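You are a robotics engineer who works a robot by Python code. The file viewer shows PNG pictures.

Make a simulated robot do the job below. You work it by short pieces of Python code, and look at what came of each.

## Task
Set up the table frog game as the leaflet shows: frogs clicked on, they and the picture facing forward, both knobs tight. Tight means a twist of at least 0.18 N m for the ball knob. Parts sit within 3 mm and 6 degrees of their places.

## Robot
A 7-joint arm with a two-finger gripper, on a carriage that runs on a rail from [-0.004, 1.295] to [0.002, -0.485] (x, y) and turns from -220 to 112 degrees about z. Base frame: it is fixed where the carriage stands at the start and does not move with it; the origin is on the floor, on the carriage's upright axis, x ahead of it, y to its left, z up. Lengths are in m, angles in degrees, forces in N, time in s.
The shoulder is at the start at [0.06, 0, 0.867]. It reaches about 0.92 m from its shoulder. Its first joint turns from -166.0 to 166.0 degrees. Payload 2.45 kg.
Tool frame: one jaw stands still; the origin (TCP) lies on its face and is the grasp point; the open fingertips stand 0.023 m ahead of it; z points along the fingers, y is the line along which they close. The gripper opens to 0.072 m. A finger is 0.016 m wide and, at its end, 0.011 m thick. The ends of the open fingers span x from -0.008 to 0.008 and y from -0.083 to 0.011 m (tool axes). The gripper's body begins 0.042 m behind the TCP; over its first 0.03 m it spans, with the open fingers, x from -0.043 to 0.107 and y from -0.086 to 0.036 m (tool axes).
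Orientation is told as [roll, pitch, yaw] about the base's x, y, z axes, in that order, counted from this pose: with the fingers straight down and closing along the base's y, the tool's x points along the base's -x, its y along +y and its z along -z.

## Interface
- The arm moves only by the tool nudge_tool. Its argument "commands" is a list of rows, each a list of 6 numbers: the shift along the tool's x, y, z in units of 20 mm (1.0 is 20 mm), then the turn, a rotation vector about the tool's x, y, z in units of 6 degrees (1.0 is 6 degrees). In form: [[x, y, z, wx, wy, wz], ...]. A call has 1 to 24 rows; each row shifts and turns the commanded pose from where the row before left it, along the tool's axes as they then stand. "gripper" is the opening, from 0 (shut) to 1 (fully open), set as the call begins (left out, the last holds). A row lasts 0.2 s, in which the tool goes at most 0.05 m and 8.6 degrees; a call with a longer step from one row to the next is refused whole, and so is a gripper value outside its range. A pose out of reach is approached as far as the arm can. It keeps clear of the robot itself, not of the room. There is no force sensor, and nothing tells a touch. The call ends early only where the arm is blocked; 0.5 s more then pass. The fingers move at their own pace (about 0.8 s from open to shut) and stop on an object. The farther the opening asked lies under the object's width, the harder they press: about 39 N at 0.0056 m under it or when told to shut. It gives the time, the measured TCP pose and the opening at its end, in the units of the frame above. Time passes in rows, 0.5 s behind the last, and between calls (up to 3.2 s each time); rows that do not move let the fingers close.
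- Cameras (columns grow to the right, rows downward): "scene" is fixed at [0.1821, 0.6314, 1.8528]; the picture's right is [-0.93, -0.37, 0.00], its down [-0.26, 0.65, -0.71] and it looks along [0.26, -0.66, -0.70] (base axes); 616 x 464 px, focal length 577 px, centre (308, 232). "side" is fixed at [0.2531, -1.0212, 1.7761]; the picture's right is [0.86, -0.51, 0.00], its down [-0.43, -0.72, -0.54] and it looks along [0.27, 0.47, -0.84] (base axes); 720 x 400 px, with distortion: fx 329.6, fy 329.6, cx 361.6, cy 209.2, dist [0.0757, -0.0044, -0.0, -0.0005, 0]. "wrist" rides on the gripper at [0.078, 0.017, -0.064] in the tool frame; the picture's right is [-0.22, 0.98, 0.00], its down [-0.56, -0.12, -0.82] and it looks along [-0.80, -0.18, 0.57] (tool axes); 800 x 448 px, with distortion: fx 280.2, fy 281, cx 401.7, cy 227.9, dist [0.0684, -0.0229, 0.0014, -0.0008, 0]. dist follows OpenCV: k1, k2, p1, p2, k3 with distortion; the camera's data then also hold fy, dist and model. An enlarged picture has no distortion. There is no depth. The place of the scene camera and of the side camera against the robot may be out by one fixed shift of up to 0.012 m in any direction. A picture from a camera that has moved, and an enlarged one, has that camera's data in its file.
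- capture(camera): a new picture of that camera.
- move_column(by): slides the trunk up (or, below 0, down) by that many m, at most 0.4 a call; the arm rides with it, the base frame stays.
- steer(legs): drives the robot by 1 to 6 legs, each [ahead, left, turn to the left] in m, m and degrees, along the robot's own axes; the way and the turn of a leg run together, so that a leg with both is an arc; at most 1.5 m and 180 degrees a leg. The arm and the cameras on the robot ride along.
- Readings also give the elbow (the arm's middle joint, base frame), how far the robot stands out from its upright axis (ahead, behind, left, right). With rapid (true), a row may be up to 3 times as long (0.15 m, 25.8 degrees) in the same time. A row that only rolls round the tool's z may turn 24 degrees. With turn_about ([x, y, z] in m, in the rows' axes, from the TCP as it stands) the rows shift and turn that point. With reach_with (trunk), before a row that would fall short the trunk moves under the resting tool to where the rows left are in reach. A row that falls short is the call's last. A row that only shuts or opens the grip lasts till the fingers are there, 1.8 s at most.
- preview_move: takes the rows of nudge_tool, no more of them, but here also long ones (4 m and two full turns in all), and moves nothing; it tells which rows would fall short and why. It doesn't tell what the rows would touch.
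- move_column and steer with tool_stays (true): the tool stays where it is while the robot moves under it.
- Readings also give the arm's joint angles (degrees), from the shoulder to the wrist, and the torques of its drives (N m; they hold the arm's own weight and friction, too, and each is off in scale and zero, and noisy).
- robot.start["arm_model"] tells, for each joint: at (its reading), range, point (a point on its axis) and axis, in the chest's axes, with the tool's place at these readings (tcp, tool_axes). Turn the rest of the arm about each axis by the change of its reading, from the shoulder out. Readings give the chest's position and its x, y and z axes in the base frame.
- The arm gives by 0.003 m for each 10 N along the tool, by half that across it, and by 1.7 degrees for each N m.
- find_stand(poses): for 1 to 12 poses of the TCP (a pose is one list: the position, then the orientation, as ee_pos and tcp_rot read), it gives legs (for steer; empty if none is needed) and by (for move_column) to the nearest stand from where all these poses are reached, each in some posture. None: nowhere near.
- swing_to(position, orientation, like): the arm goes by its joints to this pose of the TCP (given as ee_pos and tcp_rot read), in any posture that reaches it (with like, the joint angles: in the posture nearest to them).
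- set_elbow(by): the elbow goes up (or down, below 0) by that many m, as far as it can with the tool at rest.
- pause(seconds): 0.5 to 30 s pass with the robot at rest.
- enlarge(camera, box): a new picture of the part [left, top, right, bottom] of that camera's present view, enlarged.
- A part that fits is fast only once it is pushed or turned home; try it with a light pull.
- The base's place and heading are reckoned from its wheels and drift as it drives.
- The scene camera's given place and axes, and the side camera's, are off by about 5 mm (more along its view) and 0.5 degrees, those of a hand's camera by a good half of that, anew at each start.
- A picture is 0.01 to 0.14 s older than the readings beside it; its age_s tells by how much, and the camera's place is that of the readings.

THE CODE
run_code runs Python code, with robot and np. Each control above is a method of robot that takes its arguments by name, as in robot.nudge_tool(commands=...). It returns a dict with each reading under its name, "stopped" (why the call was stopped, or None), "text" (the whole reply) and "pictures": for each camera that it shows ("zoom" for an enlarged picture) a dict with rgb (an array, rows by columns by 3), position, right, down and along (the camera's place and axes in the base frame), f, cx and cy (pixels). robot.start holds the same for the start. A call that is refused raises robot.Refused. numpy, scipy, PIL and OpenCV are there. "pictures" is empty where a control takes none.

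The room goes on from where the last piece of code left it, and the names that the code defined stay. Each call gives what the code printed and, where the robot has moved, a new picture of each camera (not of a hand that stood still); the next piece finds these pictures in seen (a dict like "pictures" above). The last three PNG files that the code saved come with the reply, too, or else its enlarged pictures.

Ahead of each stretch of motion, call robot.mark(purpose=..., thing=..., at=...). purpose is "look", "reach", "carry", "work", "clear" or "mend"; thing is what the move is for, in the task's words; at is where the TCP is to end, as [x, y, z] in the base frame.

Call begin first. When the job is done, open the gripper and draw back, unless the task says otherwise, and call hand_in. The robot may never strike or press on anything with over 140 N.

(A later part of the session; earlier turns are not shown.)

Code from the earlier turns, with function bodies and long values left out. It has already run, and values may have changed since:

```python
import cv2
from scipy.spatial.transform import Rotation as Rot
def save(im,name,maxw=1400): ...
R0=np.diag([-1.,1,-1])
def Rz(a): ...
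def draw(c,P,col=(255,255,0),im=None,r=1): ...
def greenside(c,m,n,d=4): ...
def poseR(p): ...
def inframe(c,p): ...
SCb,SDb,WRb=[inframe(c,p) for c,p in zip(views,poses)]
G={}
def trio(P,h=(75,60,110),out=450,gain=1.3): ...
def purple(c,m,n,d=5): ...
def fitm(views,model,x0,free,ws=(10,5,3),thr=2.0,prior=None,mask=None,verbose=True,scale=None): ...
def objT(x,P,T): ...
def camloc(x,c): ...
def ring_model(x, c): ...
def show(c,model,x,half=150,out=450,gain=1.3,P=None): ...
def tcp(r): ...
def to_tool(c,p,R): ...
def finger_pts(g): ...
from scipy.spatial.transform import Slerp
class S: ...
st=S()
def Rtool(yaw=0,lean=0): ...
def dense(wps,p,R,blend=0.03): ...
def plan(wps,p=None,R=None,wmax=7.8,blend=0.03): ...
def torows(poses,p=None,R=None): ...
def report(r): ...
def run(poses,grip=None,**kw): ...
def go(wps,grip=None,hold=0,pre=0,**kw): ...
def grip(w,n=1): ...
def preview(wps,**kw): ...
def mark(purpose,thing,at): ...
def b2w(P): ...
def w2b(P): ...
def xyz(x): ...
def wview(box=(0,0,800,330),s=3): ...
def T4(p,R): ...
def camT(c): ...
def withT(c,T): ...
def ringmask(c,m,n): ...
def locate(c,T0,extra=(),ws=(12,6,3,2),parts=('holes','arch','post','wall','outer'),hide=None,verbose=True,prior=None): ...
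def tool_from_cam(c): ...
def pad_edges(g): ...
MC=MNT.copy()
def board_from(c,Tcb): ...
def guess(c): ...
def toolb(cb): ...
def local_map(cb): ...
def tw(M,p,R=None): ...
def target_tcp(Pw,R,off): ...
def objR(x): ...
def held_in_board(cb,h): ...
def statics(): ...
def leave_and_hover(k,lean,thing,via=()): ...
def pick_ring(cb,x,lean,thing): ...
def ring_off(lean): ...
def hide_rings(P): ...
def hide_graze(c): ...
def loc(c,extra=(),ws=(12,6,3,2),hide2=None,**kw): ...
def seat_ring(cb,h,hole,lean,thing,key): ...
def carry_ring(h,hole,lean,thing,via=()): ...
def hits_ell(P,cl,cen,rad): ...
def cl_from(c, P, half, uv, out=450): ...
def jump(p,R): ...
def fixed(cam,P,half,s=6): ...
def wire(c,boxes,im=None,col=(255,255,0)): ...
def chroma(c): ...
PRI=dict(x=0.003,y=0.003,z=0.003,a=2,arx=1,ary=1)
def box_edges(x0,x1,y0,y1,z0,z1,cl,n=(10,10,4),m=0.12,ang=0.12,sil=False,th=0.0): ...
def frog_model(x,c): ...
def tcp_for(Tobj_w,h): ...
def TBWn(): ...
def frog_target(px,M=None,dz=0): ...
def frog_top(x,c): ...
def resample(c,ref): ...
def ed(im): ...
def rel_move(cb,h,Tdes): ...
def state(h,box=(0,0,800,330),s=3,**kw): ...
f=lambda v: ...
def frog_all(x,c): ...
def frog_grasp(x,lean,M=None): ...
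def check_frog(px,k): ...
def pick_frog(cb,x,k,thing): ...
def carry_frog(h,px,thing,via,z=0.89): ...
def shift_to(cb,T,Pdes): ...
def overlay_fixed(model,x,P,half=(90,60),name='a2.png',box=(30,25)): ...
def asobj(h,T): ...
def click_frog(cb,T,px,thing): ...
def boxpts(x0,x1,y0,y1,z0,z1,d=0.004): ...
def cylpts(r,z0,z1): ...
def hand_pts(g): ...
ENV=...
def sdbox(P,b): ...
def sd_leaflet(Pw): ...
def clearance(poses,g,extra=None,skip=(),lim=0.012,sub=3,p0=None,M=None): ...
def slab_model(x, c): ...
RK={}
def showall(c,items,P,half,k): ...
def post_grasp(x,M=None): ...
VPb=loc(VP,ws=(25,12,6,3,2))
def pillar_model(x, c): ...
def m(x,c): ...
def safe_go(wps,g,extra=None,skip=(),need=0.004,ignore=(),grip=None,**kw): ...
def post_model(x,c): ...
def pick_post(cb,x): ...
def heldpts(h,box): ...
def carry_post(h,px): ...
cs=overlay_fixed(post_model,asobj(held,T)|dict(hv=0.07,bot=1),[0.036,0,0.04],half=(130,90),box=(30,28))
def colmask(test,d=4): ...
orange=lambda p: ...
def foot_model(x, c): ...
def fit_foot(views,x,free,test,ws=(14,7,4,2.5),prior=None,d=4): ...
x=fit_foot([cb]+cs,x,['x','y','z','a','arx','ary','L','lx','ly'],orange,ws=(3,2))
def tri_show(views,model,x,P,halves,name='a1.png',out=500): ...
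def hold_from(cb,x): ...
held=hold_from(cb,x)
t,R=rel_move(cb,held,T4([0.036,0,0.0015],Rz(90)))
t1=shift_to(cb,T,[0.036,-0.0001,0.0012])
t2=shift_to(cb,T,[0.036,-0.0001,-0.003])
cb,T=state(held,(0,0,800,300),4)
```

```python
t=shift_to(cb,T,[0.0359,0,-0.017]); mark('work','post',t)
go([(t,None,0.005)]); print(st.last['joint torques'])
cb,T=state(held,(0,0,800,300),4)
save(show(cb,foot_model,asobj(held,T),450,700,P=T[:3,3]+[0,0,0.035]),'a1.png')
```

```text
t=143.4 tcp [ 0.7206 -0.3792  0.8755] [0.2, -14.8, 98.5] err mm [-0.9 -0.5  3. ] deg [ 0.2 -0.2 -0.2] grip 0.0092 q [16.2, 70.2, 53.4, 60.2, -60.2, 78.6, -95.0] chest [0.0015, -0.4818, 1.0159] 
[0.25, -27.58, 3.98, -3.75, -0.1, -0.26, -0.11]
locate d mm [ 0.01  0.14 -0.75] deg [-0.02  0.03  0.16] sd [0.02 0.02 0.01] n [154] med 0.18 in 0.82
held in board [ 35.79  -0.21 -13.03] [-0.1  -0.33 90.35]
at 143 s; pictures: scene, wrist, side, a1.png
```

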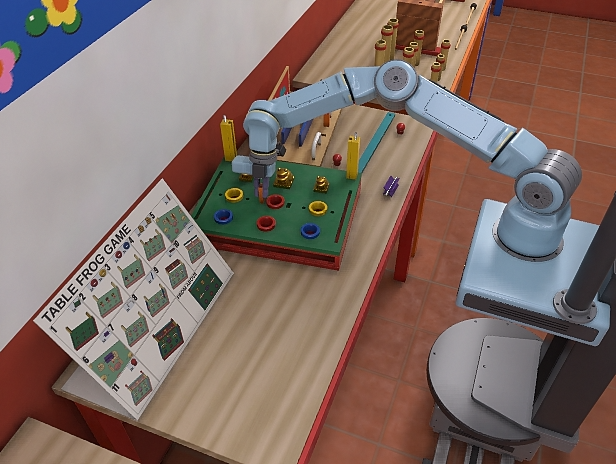

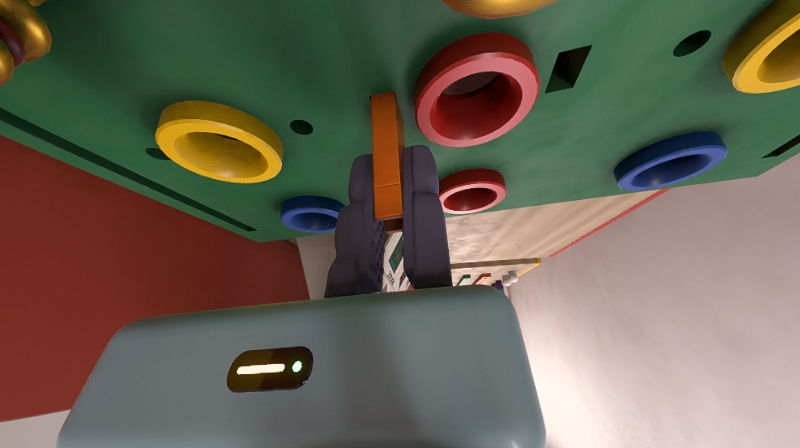

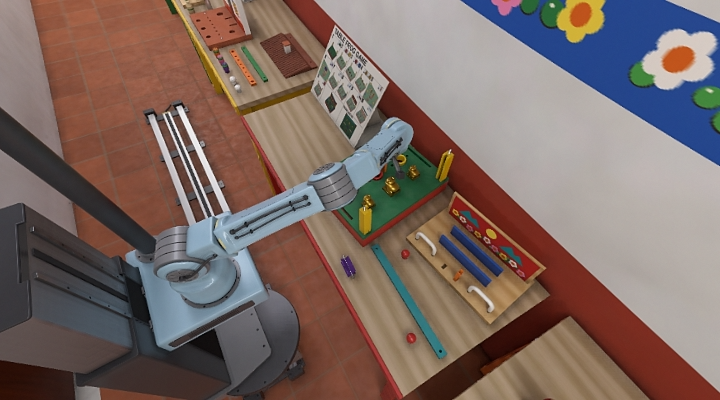

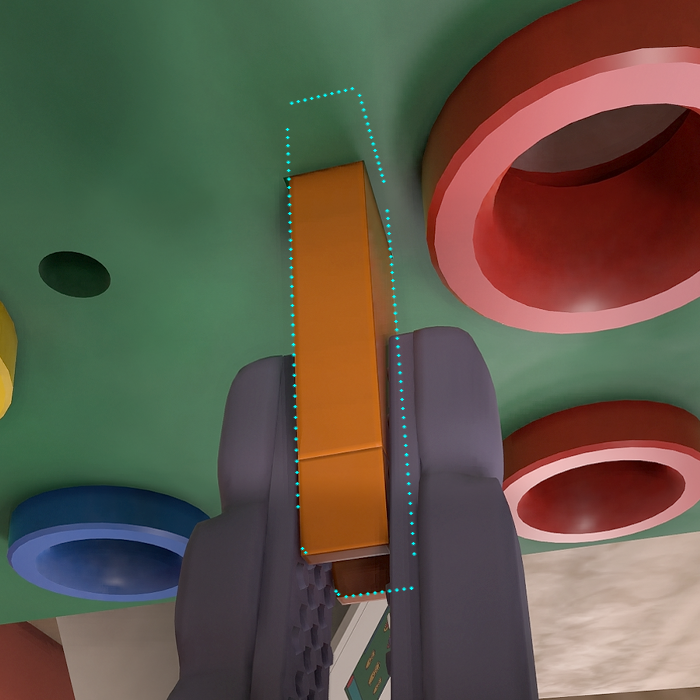

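```python
def release_up(relief,g,thing,side=0.0025):
    mark('clear',thing,st.p+[0,0,0.06])
    run([(st.p+[0,0,relief],st.R)]); grip(g)
ENV['postL']=(.031,.041,-.009,.009,0,.054)
release_up(0.003,0.024,'post')
g,R=post_grasp(RK['post2']); g=g+[0,-0.0015,-0.001]; mark('reach','post',g)
ty=st.R[:,1]; Rm=Slerp([0,1],Rot.from_matrix([st.R,R]))([0.25])[0].as_matrix()
wps=[(st.p+0.0025*ty+[0,0,0.003],None,0.004,0.001),(np.r_[(st.p+0.003*ty)[:2],0.93],None,0.03,0.012),(np.r_[b2w([0.0,-0.15,0])[:2],0.945],Rm),(g+[0,0.02,0.085],R),(g+[0,0,0.042],R,0.025)]
safe_go(wps,0.024,ignore=[('fix','postL')])
c=wview((130,0,670,290),4); cb=withT(c,guess(c))
x=dict(RK['post2']); x['y']-=0.0026; x['z']-=0.0015
x=fitm([cb],post_model,x,['x','y','z'],ws=(12,6,4,3),prior=PRI); print(xyz(x)-xyz(RK['post2']))
save(show(cb,post_model,x,350,700,P=xyz(x)-[0,0,0.02]),'a1.png')
```

```text
t=143.8 tcp [ 0.7207 -0.3792  0.8756] [0.2, -14.8, 98.5] err mm [-0.8 -0.5  0.1] deg [ 0.2 -0.2 -0.2] grip 0.0092 q [16.2, 70.1, 53.4, 60.2, -60.1, 78.7, -95.1] chest [0.0018, -0.4817, 1.0156] 
t=144.8 tcp [ 0.7218 -0.3786  0.8753] [0.2, -14.7, 98.5] err mm [ 0.3  0.1 -0.2] deg [ 0.2 -0.1 -0.2] grip 0.0245 q [16.2, 70.2, 53.4, 60.3, -60.1, 78.5, -95.0] chest [0.002, -0.4817, 1.0157] 
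clearance: fix-postL 0.1@1, fix-post2 10.2@18, mov-postL 11.3@3 | rows 18
18 rows: every row is in reach
t=148.9 tcp [ 0.712  -0.8257  0.8687] [0.0, -15.1, 8.1] err mm [-0.1  0.3 -0.7] deg [ 0.  -0.1  0. ] grip 0.0245 q [43.6, 71.3, 40.2, 47.4, -52.0, 67.8, -43.0] chest [0.002, -0.4817, 1.0164] 
x=-41.39(0.21) y=-449.52(0.05) z=5.23(0.18) | n [93] med 0.48 in 0.84
[-0.0004 -0.0023 -0.0005]
at 149 s; pictures: scene, wrist, side, a1.png
```

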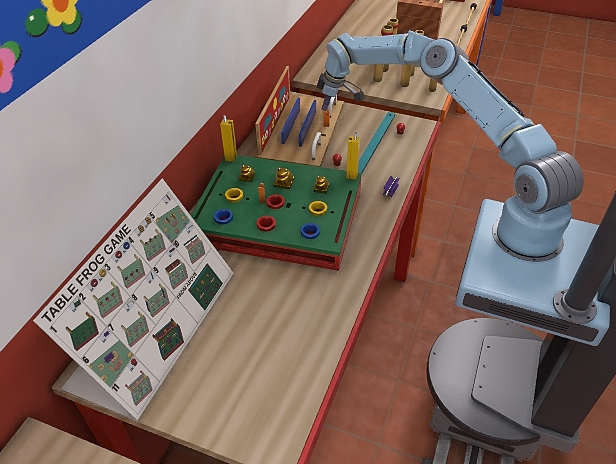

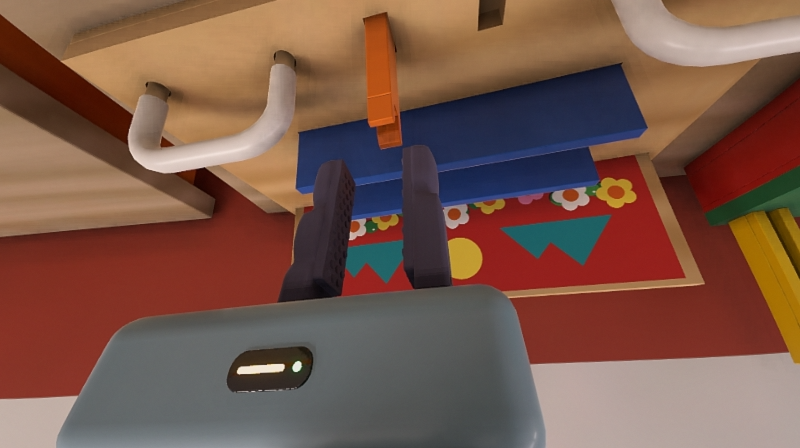

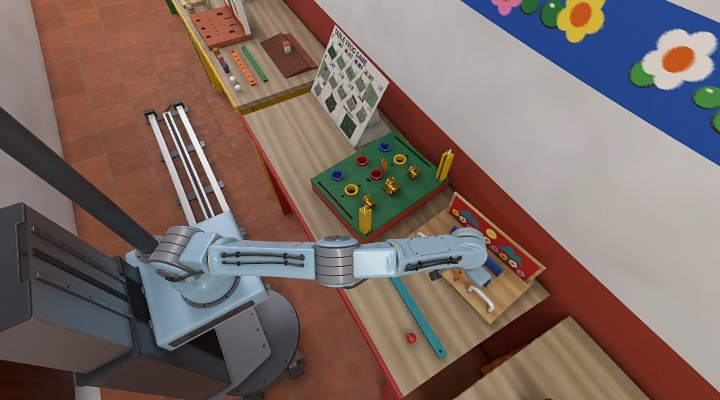

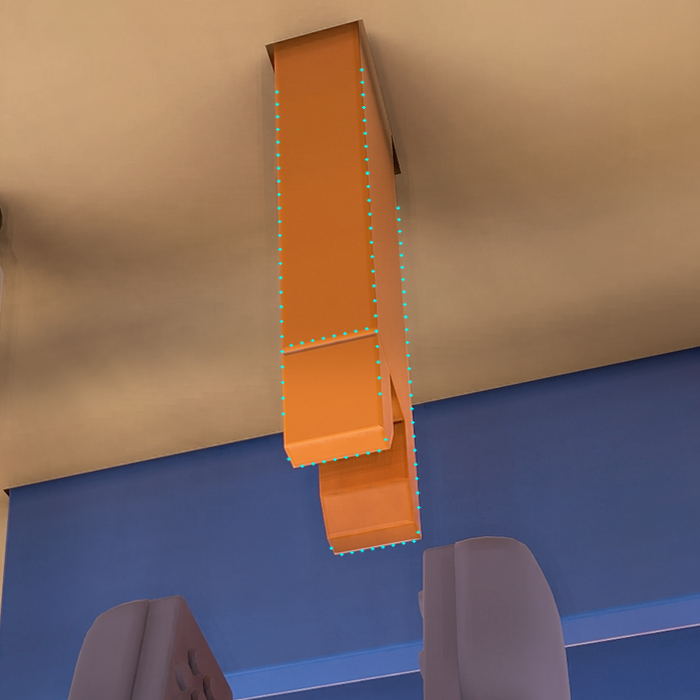

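```python
foot1=held
held,ct=pick_post(cb,x)
def carry_post(h,px):
    t,R=tcp_for(TBWn()@T4([px,0,0.0],Rz(90)),h); mark('carry','post',t-[0,0,0.012]); z=0.968
    Rm=Slerp([0,1],Rot.from_matrix([st.R,R]))([0.8])[0].as_matrix()
    wps=[(st.p+[0,0,0.018],None,0.008,0.002),(np.r_[st.p[:2],0.93],None),(np.r_[b2w([px*1.2,-0.14,0])[:2],z],Rm),(np.r_[t[:2],z],R),(t+[0,0,0.010],R,0.025)]
    safe_go(wps,0.010,heldpts(h,(-.009,.009,-.005,.005,0,.066)),ignore=[('held','rack')],blend=0.025)
    c=wview((0,0,800,300),4); cb=loc(c,ws=(25,12,6,3,2)); return cb
del ENV['post2']
cb=carry_post(foot1,-0.036)
T=held_in_board(cb,foot1); print(T[:3,3]*1000)
cs=[fixed('scene',T[:3,3]+[0,0,.03],(30,28)),fixed('side',T[:3,3]+[0,0,.03],(30,28))]
x=dict(foot1,x=T[0,3],y=T[1,3],z=T[2,3],a=90,Rb=np.eye(3))
x=fit_foot([cb]+cs,x,['x','y','z','a','arx','ary'],orange,prior=dict(PRI,a=0.3))
tri_show([cb]+cs,foot_model,x,xyz(x)+[0,0,0.025],(480,110,80))
```

```text
t=150.2 tcp [ 0.7121 -0.826   0.828 ] [0.0, -15.1, 8.1] err mm [ 0.9  0.3 -0.5] deg [ 0.  -0.1  0.1] grip 0.0245 q [43.6, 74.2, 39.4, 48.2, -51.6, 63.4, -41.4] chest [0.002, -0.4817, 1.0164] 
t=151.0 tcp [ 0.7108 -0.8265  0.8282] [-0.3, -15.2, 8.2] err mm [-0.5  0.9 -0.3] deg [ 0.3 -0.2 -0. ] grip 0.0099 q [43.6, 74.2, 39.3, 48.2, -51.7, 63.1, -41.3] chest [0.0019, -0.4817, 1.0164] 
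x=-5.03(0.23) y=-6.43(0.08) z=-4.23(0.20) | n [81] med 0.90 in 0.62
[-0.0041 -0.006  -0.0055]
clearance: held-rack -8.4@1, held-ring00 7.0@21, held-board 10.0@21, held-table 10.1@1 | rows 21
21 rows: every row is in reach
t=155.7 tcp [ 0.6489 -0.3908  0.8987] [0.2, -14.4, 98.1] err mm [-1.5 -0.9 -0.9] deg [0.2 0.  0.1] grip 0.0094 q [25.4, 61.8, 57.2, 82.7, -59.1, 68.7, -82.7] chest [0.0011, -0.4822, 1.0142] 
locate d mm [ 0.41  0.67 -1.41] deg [-0.04  0.16  0.21] sd [0.02 0.02 0.01] n [172] med 0.19 in 0.87
[-36.0559  -1.4816   9.5818]
x=-35.98(0.02) y=-0.95(0.03) z=8.96(0.03) a=89.90(0.06) arx=0.01(0.11) ary=-0.06(0.05) | n [70, 62, 10] med 0.30 in 0.97
at 156 s; pictures: scene, wrist, side, a2.png, a1.png
```

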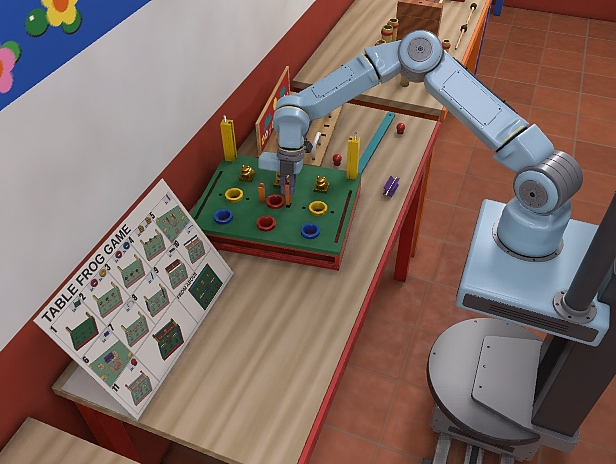

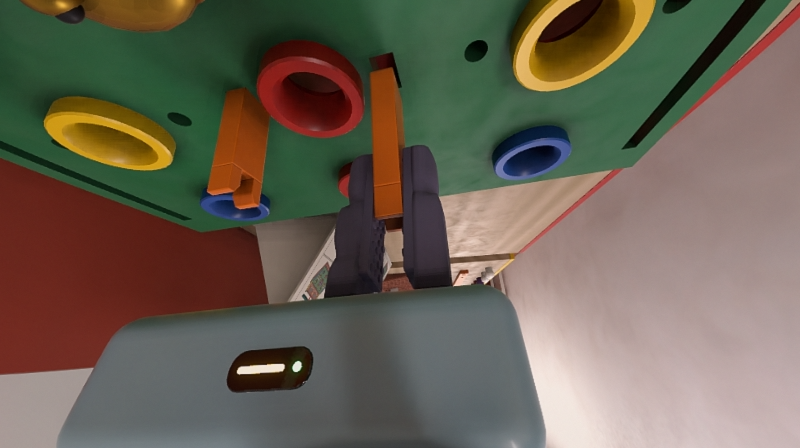

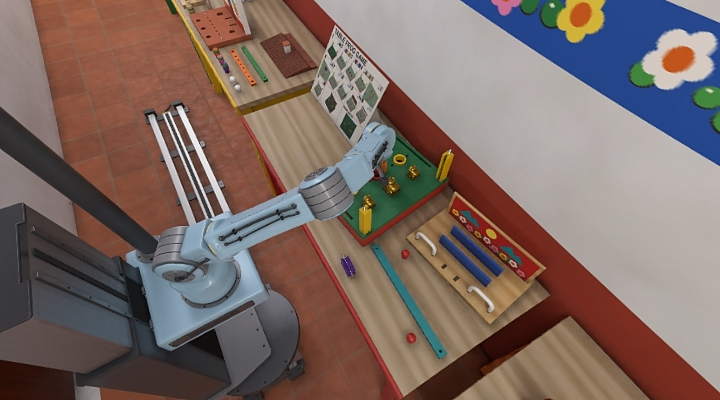

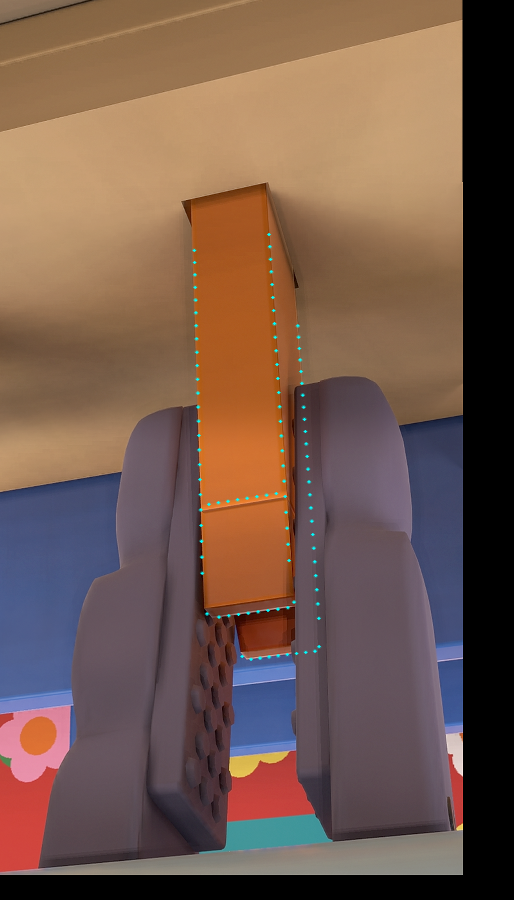

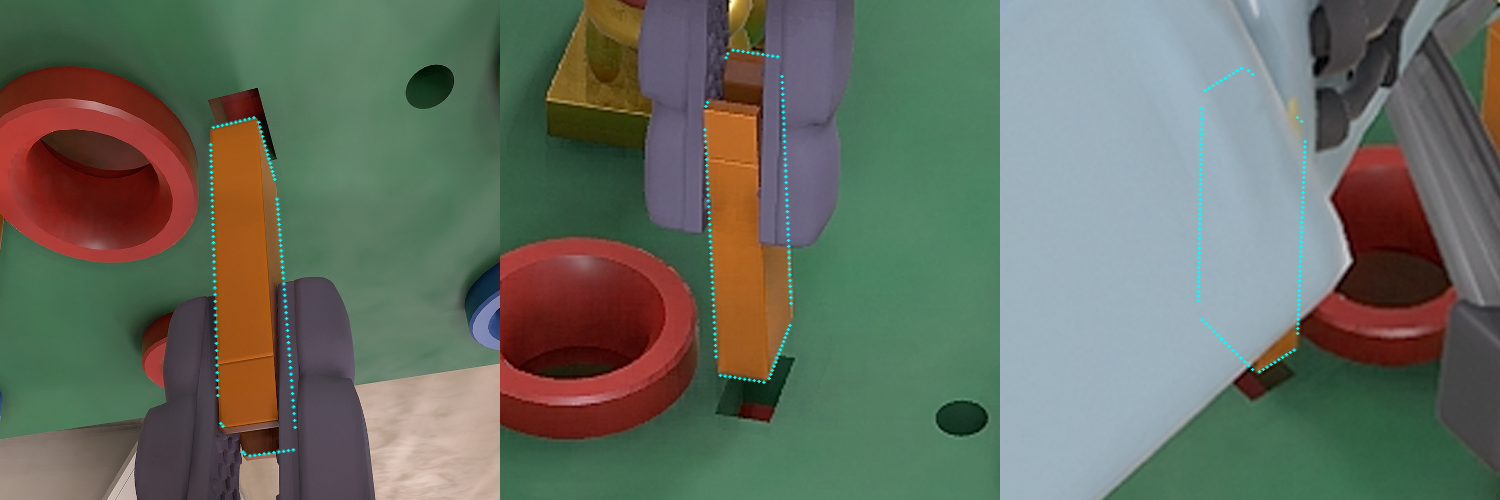

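```python
held=hold_from(cb,x); T=held_in_board(cb,held)
t1=shift_to(cb,T,[-0.036,0,0.004]); t2=shift_to(cb,T,[-0.036,0,-0.003])
mark('carry','post',t2-[0,0,0.01])
go([(t1,None,0.004),(t2,None,0.003)],blend=0.001)
cb,T=state(held,(0,0,800,300),4)
assert T[2,3]<-0.002
t=shift_to(cb,T,[-0.036,0,-0.0155]); mark('work','post',t)
go([(t,None,0.005)]); print(st.last['joint torques'])
cb,T=state(held,(0,0,800,300),4)
xl=fitm([cb,fixed('scene',[0.036,0,0.03],(30,28))],post_model,dict(RK['post1'],x=0.036,y=0,z=0.054,a=90,hv=0.05),['x','y','z','arx','ary'],ws=(12,6,3),prior=dict(PRI,arx=3,ary=3))
save(np.hstack([show(cb,post_model,xl,450,600,P=[0.036,0,0.035]),show(cb,foot_model,asobj(held,T),450,600,P=T[:3,3]+[0,0,0.045])]),'a1.png')
```

```text
t=157.0 tcp [ 0.6508 -0.3882  0.8867] [0.3, -14.4, 98.1] err mm [ 0.6  0.8 -0.9] deg [0.1 0.  0.1] grip 0.0094 q [25.1, 62.7, 56.5, 83.0, -59.3, 67.4, -82.1] chest [0.0011, -0.4822, 1.0142] 
locate d mm [-0.63 -0.07 -1.29] deg [-0.05  0.08  0.15] sd [0.01 0.01 0.01] n [171] med 0.13 in 0.89
held in board [-36.04  -0.17  -3.05] [-0.01 -0.01 89.88]
t=158.0 tcp [ 0.6511 -0.3895  0.8771] [0.2, -14.4, 98.1] err mm [ 0.9 -0.7  1.9] deg [0.2 0.  0.1] grip 0.0094 q [24.9, 63.5, 56.0, 83.2, -59.5, 66.2, -81.6] chest [0.0008, -0.4823, 1.0143] 
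[-0.26, -27.71, 5.29, -4.13, -0.07, -0.26, -0.05]
locate d mm [ 1.12 -0.64 -0.8 ] deg [0.04 0.15 0.06] sd [0.01 0.01 0.01] n [163] med 0.13 in 0.86
held in board [-35.81  -0.07 -12.99] [-0.13 -0.03 89.9 ]
x=35.67(0.03) y=-0.40(0.02) z=54.17(0.01) arx=-0.22(0.05) ary=0.04(0.05) | n [93, 98] med 0.25 in 0.92
at 158 s; pictures: scene, wrist, side, a1.png
```

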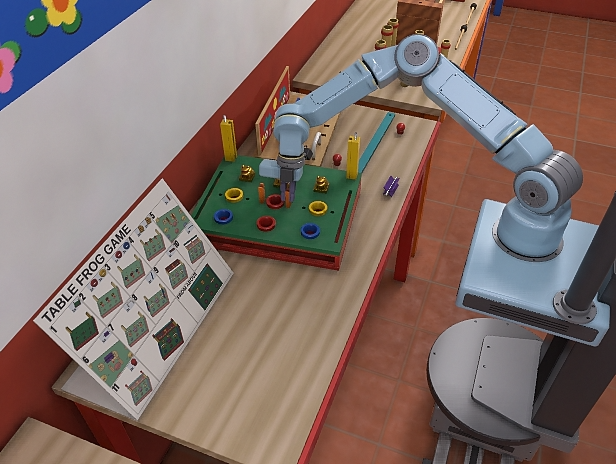

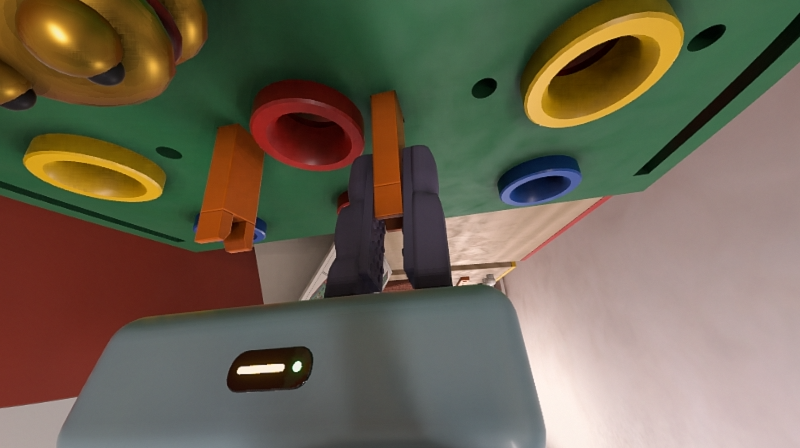

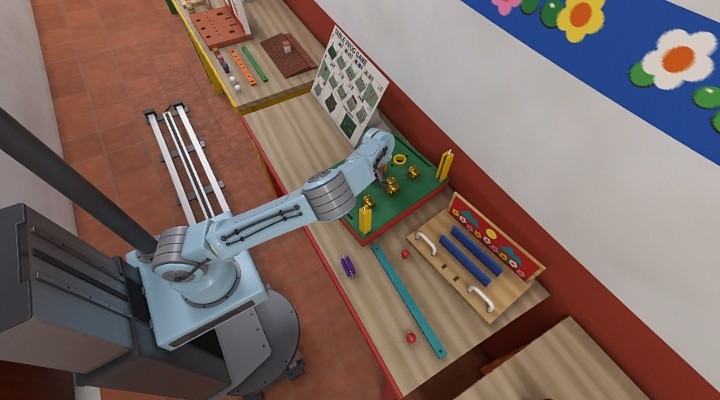

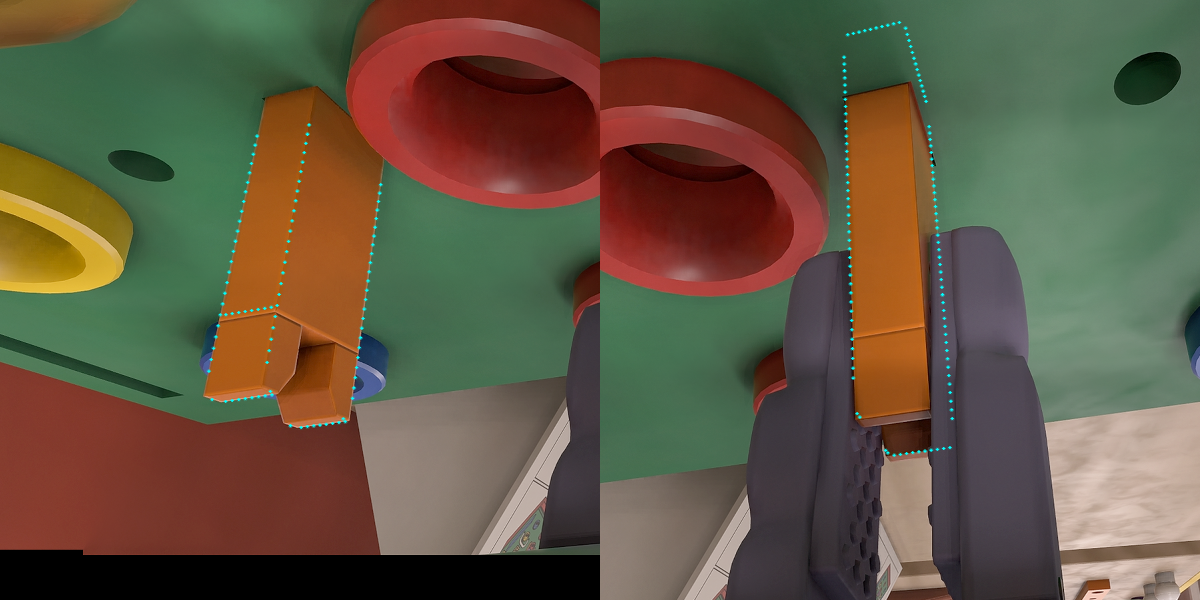

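```python
ENV['postR']=(-.041,-.031,-.009,.009,0,.054)
violet=lambda p:(p[:,2]>1.45*p[:,1])&(p[:,0]>1.1*p[:,1])
def mill_model(x,c):
    # origin: centre, local x along the axle
    cl=camloc(x,c); Ps=[];Ts=[];Vs=[]
    for ang in (45,-45):
        Rr=Rot.from_euler('x',ang+x['aroll'],degrees=True).as_matrix()
        P,T,V=box_edges(-x['L']/2,x['L']/2,-x['r'],x['r'],-x['t']/2,x['t']/2,Rr.T@cl,(20,16,2),m=0.06,sil=True)
        Ps.append(P@Rr.T);Ts.append(T@Rr.T);Vs.append(V)
    return objT(x,np.vstack(Ps),np.vstack(Ts))+(np.concatenate(Vs),)
cen=(G['axle1']+G['axle2'])/2
x=dict(x=cen[0],y=cen[1],z=cen[2],a=77.4,ary=0,aroll=0,L=0.058,r=0.020,t=0.003)
vs=[chroma(v) for v in (SCb,SDb,WRb,VPb)]
x=fitm(vs,mill_model,x,['x','y','z','a','L','r'],ws=(10,6,4),mask=colmask(violet,3),prior=dict(PRI,L=.004,r=.003))
MILL=fitm(vs,mill_model,x,['x','y','z','a','L','r','t','aroll'],ws=(4,3,2),mask=colmask(violet,3),prior=dict(PRI,L=.004,r=.003,t=.001))
print(np.linalg.norm(G['axle1']-G['axle2']), objR(MILL).T@(G['axle1']-xyz(MILL)), objR(MILL).T@(G['axle2']-xyz(MILL)))
tri_show([SCb,SDb,WRb],mill_model,MILL,xyz(MILL),(90,90,170))
```

```text
x=-283.66(0.02) y=-202.44(0.03) z=-55.61(0.03) a=77.36(0.06) L=57.17(0.05) r=18.89(0.02) | n [95, 87, 81, 50] med 0.38 in 0.93
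x=-283.66(0.01) y=-202.50(0.02) z=-55.63(0.02) a=77.45(0.04) L=57.48(0.05) r=18.95(0.01) t=2.51(0.05) aroll=-0.40(0.09) | n [91, 82, 81, 48] med 0.25 in 0.99
0.08659220503108343 [0.0431 0.0005 0.001 ] [-0.0435  0.0006  0.0012]
at 158 s; pictures: a1.png
```

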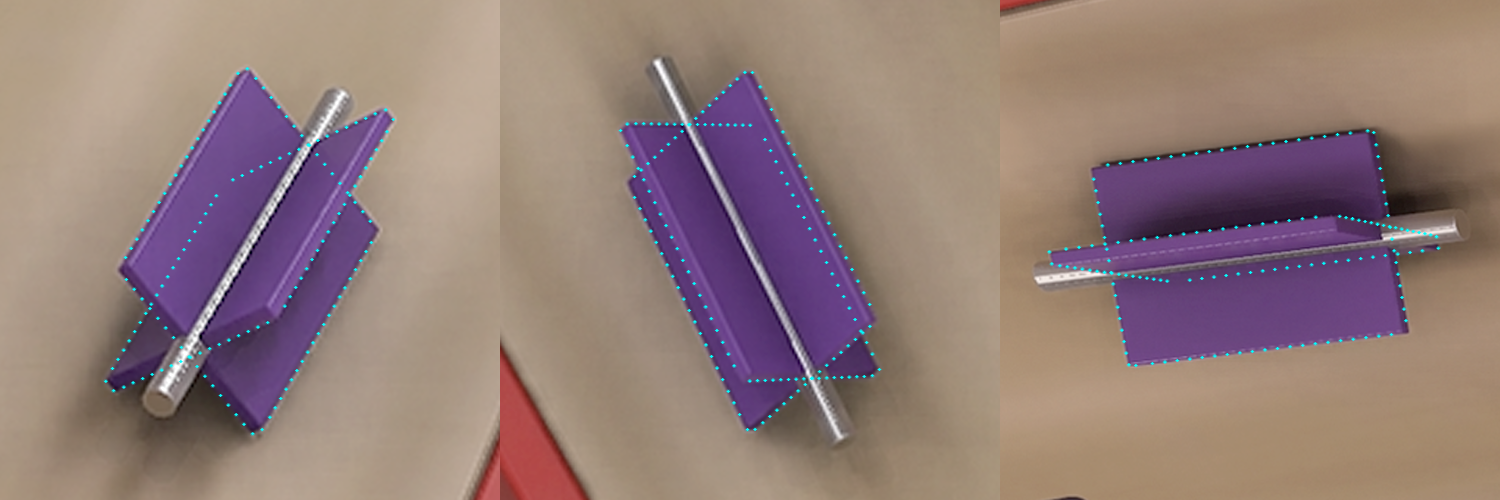

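```python
MILL.update(t=0.0027,aroll=0)
def mill_grasp(x,M=None):
    M=TBWn() if M is None else M
    yaw=x['a']+np.degrees(np.arctan2(M[1,0],M[0,0])); R=Rtool(yaw,0)
    return tw(M,xyz(x))[0]-R@[0,-0.0172,0.0108],R
g,R=mill_grasp(MILL)
ty=st.R[:,1]
release_up(0.002,0.042,'post'); mark('reach','spinner',g)
wps=[(st.p+0.0025*ty+[0,0,0.003],None,0.004,0.001),(np.r_[(st.p+0.003*ty)[:2],0.93],None,0.03,0.012),(np.r_[b2w([-0.27,-0.03,0])[:2],0.93],R),(g+[-0.005,0,0.10],R),(g+[0,0,0.042],R,0.025)]
safe_go(wps,0.042,ignore=[('fix','postR')])
c=wview((130,0,670,290),4); cb=withT(c,guess(c))
x=fitm([chroma(cb)],mill_model,MILL,['x','y','z','a'],ws=(20,10,5,3),mask=colmask(violet,4),prior=PRI); print(xyz(x)-xyz(MILL))
save(show(cb,mill_model,x,350,700),'a1.png')
```

```text
t=158.4 tcp [ 0.6512 -0.3894  0.8771] [0.2, -14.4, 98.1] err mm [ 1.  -0.6 -0.1] deg [0.2 0.  0.1] grip 0.0094 q [24.9, 63.5, 56.0, 83.2, -59.5, 66.2, -81.6] chest [0.0011, -0.4822, 1.0142] 
t=159.2 tcp [ 0.6512 -0.3894  0.8771] [0.2, -14.4, 98.1] err mm [ 1.  -0.6 -0.1] deg [0.2 0.  0.1] grip 0.0425 q [24.9, 63.5, 56.0, 83.2, -59.5, 66.2, -81.6] chest [0.001, -0.4822, 1.0142] 
clearance: fix-postR 0.1@1 | rows 16
16 rows: every row is in reach
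t=162.8 tcp [ 0.4245 -0.6222  0.8245] [-0.2, -0.3, 86.0] err mm [ 1.5  0.8 -1.7] deg [ 0.2 -0.3 -0.2] grip 0.0425 q [53.4, 46.0, 41.2, 129.3, -76.6, 35.4, -52.8] chest [0.0003, -0.4828, 1.0166] 
x=-282.80(0.02) y=-200.45(0.02) z=-56.78(0.04) a=77.37(0.02) | n [73] med 0.12 in 0.84
[ 0.0009  0.002  -0.0012]
at 163 s; pictures: scene, wrist, side, a1.png
```

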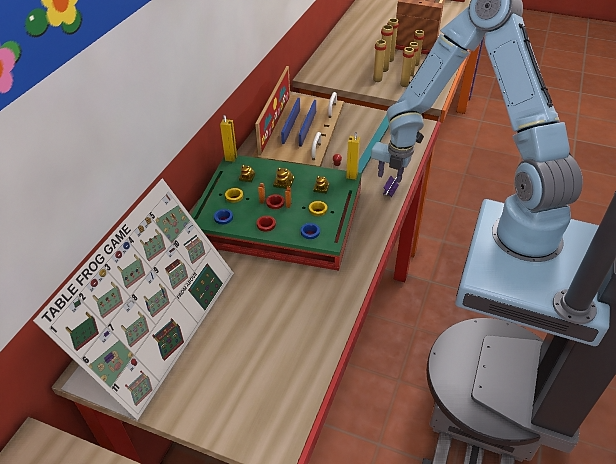

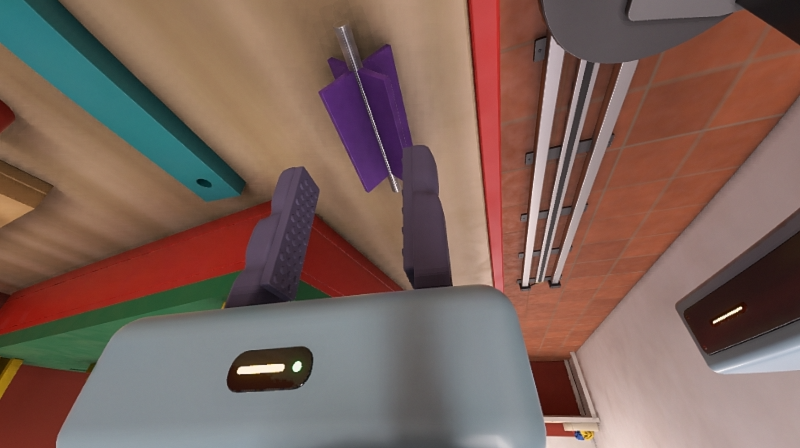

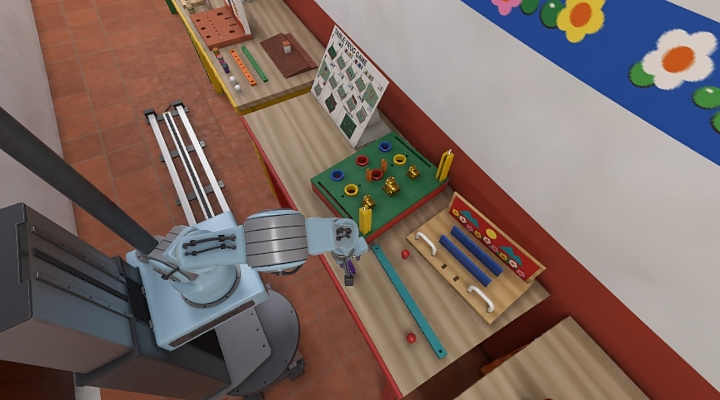

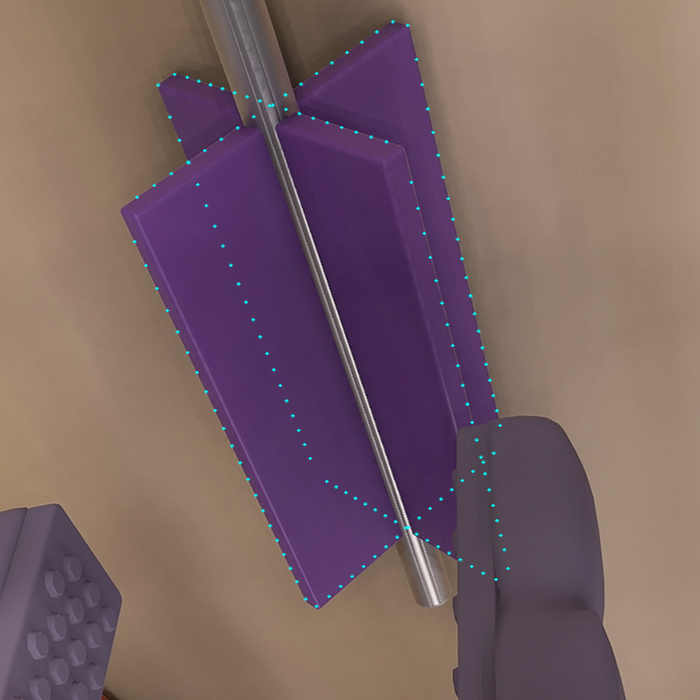

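```python
g,R=mill_grasp(x,local_map(cb)); g=g-[0,0,0.0004]; mark('reach','spinner',g)
safe_go([(g,R,0.014)],0.042,ignore=['table'])
run([(g-0.001*R[:,1],R)],0.0255)
c=wview((290,50,460,260),4); ct=withT(c,MC)
h=dict(MILL,x=0,y=-0.0155,z=0.0108,a=0,ary=0,Rb=R0.T)
held=fitm([chroma(ct)],mill_model,h,['x','y','z','aroll'],ws=(20,10,5,3),mask=colmask(violet,4),prior=dict(PRI,aroll=5))
save(show(ct,mill_model,held,400,800),'a1.png')
```

```text
clearance: fix-table 1.6@5, mov-table 1.6@5 | rows 5
5 rows: every row is in reach
t=164.2 tcp [ 0.4216 -0.6213  0.7843] [-0.1, -0.1, 85.5] err mm [0.1 0.  0.7] deg [ 0.1 -0.1 -0. ] grip 0.0425 q [49.3, 50.6, 35.5, 129.1, -86.1, 31.3, -41.8] chest [0.0002, -0.4829, 1.0167] 
t=165.0 tcp [ 0.4226 -0.6211  0.7841] [0.0, -0.2, 85.5] err mm [0.1 0.3 0.5] deg [-0.  -0.2 -0. ] grip 0.0282 q [49.4, 50.7, 35.6, 128.9, -85.7, 31.5, -42.3] chest [0.0002, -0.4829, 1.0167] 
x=0.39(0.03) y=-15.29(0.02) z=10.34(0.04) aroll=-1.33(0.06) | n [35] med 0.25 in 0.86
at 165 s; pictures: scene, wrist, side, a1.png
```

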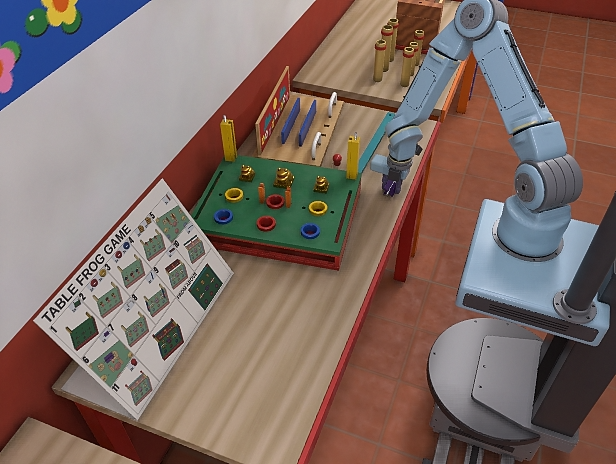

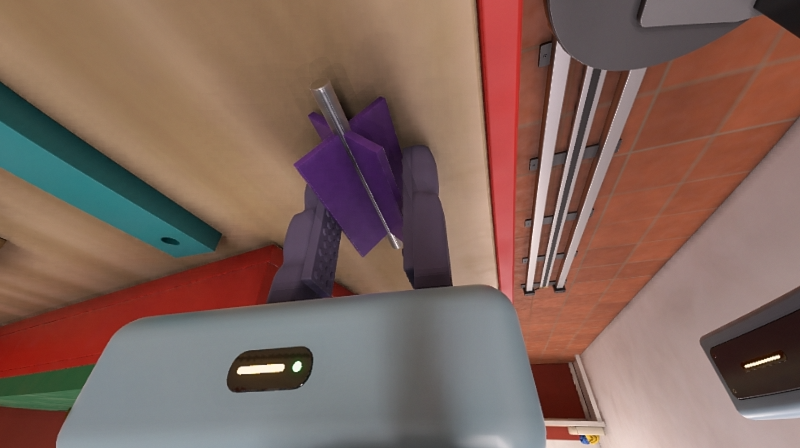

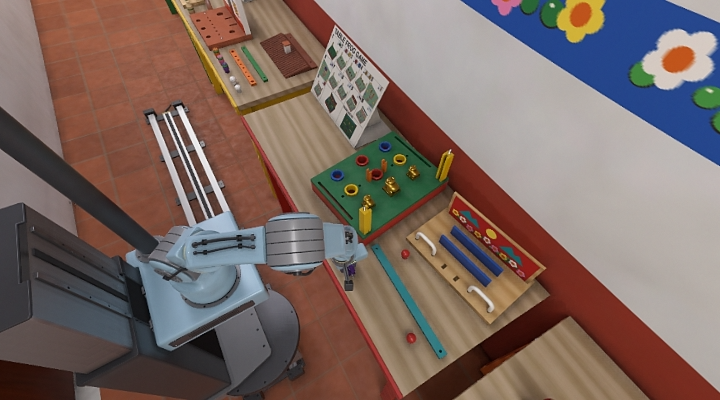

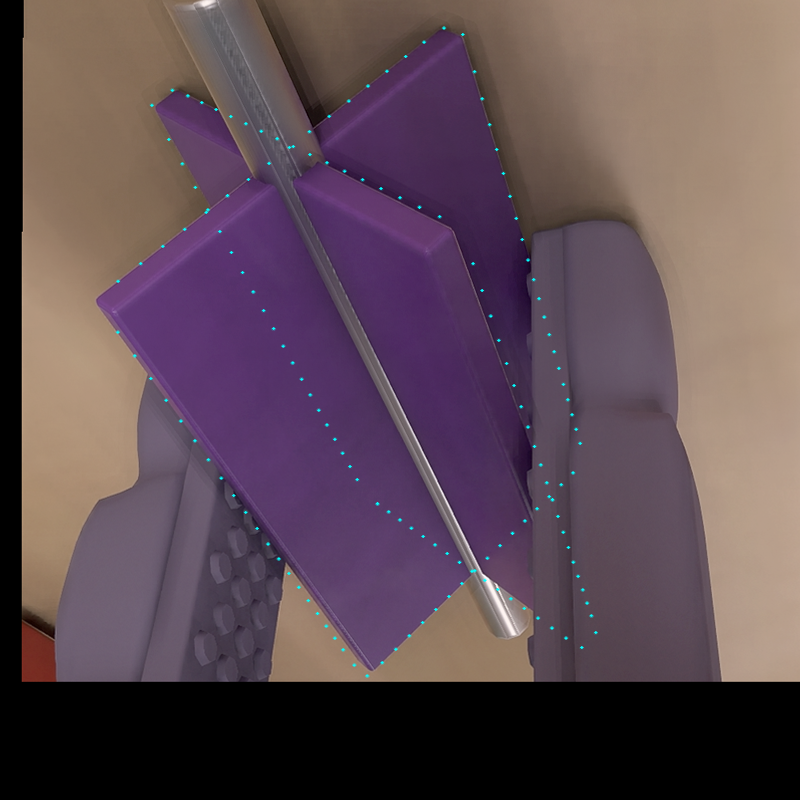

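```python
t,R=tcp_for(TBWn()@T4([0,0,0.0445],np.eye(3)),held); mark('carry','spinner',t); z=0.925
Rm=Slerp([0,1],Rot.from_matrix([st.R,R]))([0.45])[0].as_matrix()
mp=np.vstack([heldpts(held,(-.029,.029,-.0145,.0145,-.0145,.0145)),heldpts(held,(-.044,.044,-.003,.003,-.003,.003))])
wps=[(np.r_[st.p[:2]+[-0.008,0],0.90],None),(np.r_[b2w([-0.265,-0.03,0])[:2],z],Rm),(np.r_[t[:2],z+0.005],R),(t+[0,0,0.030],R,0.02)]
safe_go(wps,0.028,mp,ignore=['table'])
cb,T=state(held,(0,0,800,300),4)
cs=[fixed('scene',T[:3,3],(30,28)),fixed('side',T[:3,3],(30,28))]
x=dict(held,x=T[0,3],y=T[1,3],z=T[2,3],Rb=np.eye(3),a=0,ary=0)
x=fitm([chroma(v) for v in [cb]+cs],mill_model,x,['x','y','z','a','ary','aroll'],ws=(12,6,4,3),mask=colmask(violet,3),prior=dict(PRI,aroll=5))
tri_show([cb]+cs,mill_model,x,xyz(x)-[0,0,0.01],(550,130,90))
```

```text
clearance: held-postL 6.3@16, held-postR 6.3@16, held-table 6.4@1, fix-table 8.3@1, mov-table 8.3@1 | rows 16
16 rows: every row is in reach
t=168.7 tcp [ 0.6897 -0.3656  0.914 ] [-0.3, 0.0, 8.5] err mm [0.  2.  0.2] deg [ 0.3 -0.  -0.2] grip 0.0282 q [7.1, 56.7, 35.8, 70.0, -54.4, 74.6, 1.7] chest [0.0009, -0.4824, 1.0152] 
locate d mm [ 0.05 -0.28 -0.11] deg [0.08 0.11 0.23] sd [0.03 0.04 0.03] n [112] med 0.11 in 1.00
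held in board [-0.16  2.55 75.06] [-0.12 -0.14  0.21]
x=0.01(0.04) y=2.62(0.03) z=74.67(0.05) a=0.96(0.07) ary=0.05(0.07) aroll=-0.48(0.10) | n [41, 71, 30] med 0.42 in 0.90
at 169 s; pictures: scene, wrist, side, a1.png
```

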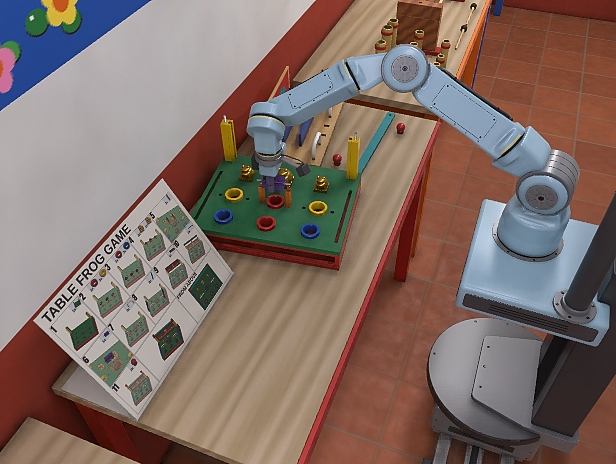

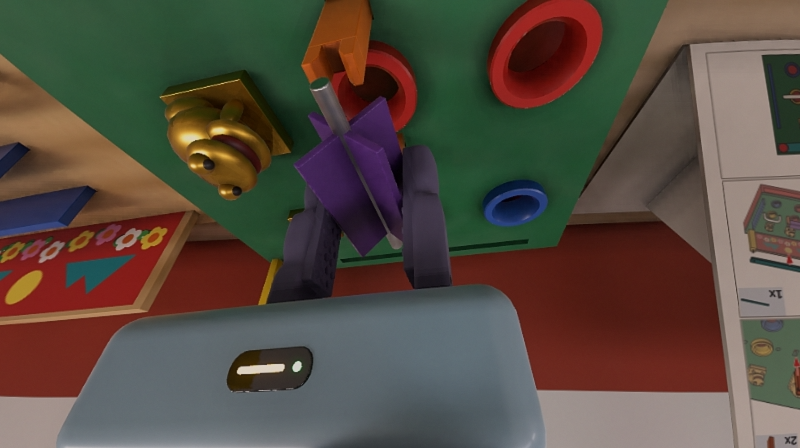

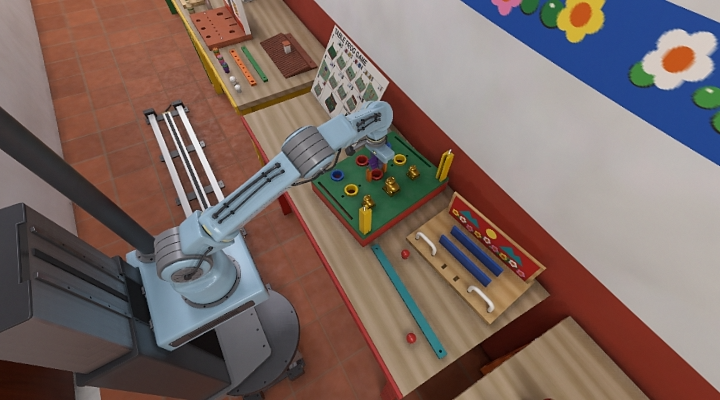

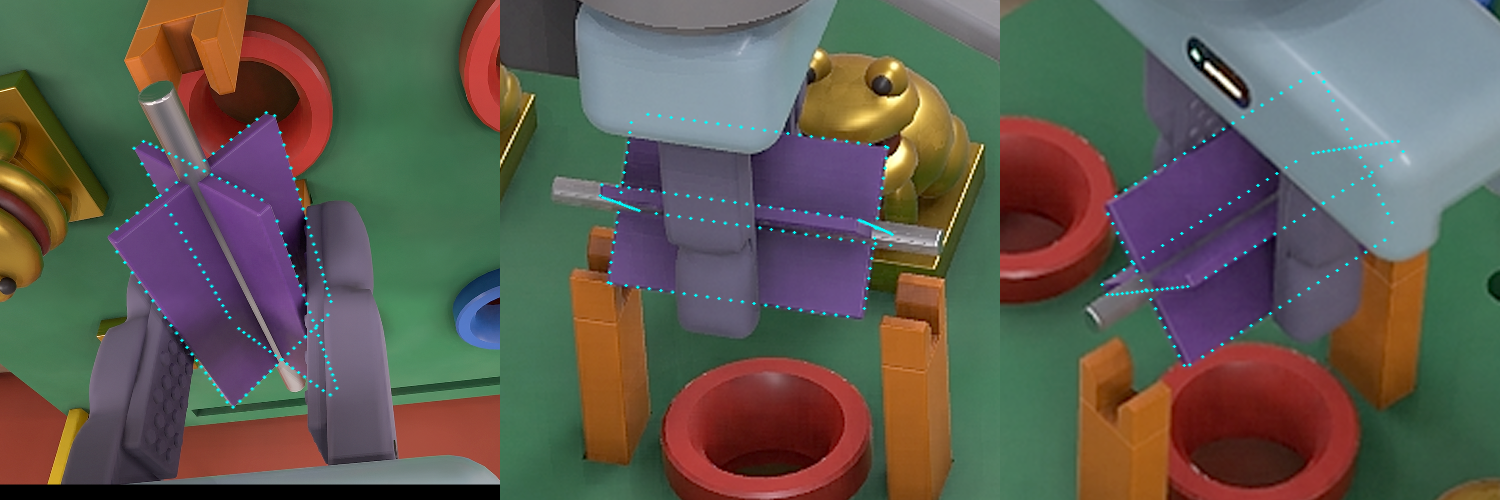

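```python
x['a']=0.8; held=hold_from(cb,x)
t,R=rel_move(cb,held,T4([0,-0.0002,0.0445],np.eye(3))); mark('carry','spinner',t)
go([(t+[0,0,0.018],R,0.007),(t+[0,0,-0.0003],R,0.005)],blend=0.003); print(st.last['joint torques'])
cb,T=state(held,(0,0,800,300),4)
cs=[fixed('scene',T[:3,3],(30,28)),fixed('side',T[:3,3],(30,28))]
tri_show([cb]+cs,mill_model,asobj(held,T),T[:3,3],(650,130,90))
```

```text
t=170.3 tcp [ 0.6909 -0.3715  0.8838] [-0.3, -0.1, 7.8] err mm [ 0.7 -1.2  0.4] deg [ 0.3 -0.  -0.3] grip 0.0282 q [7.1, 58.9, 34.8, 70.7, -54.2, 71.0, 4.0] chest [0.0009, -0.4825, 1.0153] 
[-0.49, -31.21, 3.35, -5.95, -0.26, -0.03, -0.02]
locate d mm [ 1.37  0.34 -0.57] deg [-0.05  0.03  0.09] sd [0.02 0.01 0.01] n [120] med 0.08 in 1.00
held in board [ 0.81 -1.59 45.15] [-0.    0.04 -0.01]
at 170 s; pictures: scene, wrist, side, a1.png
```

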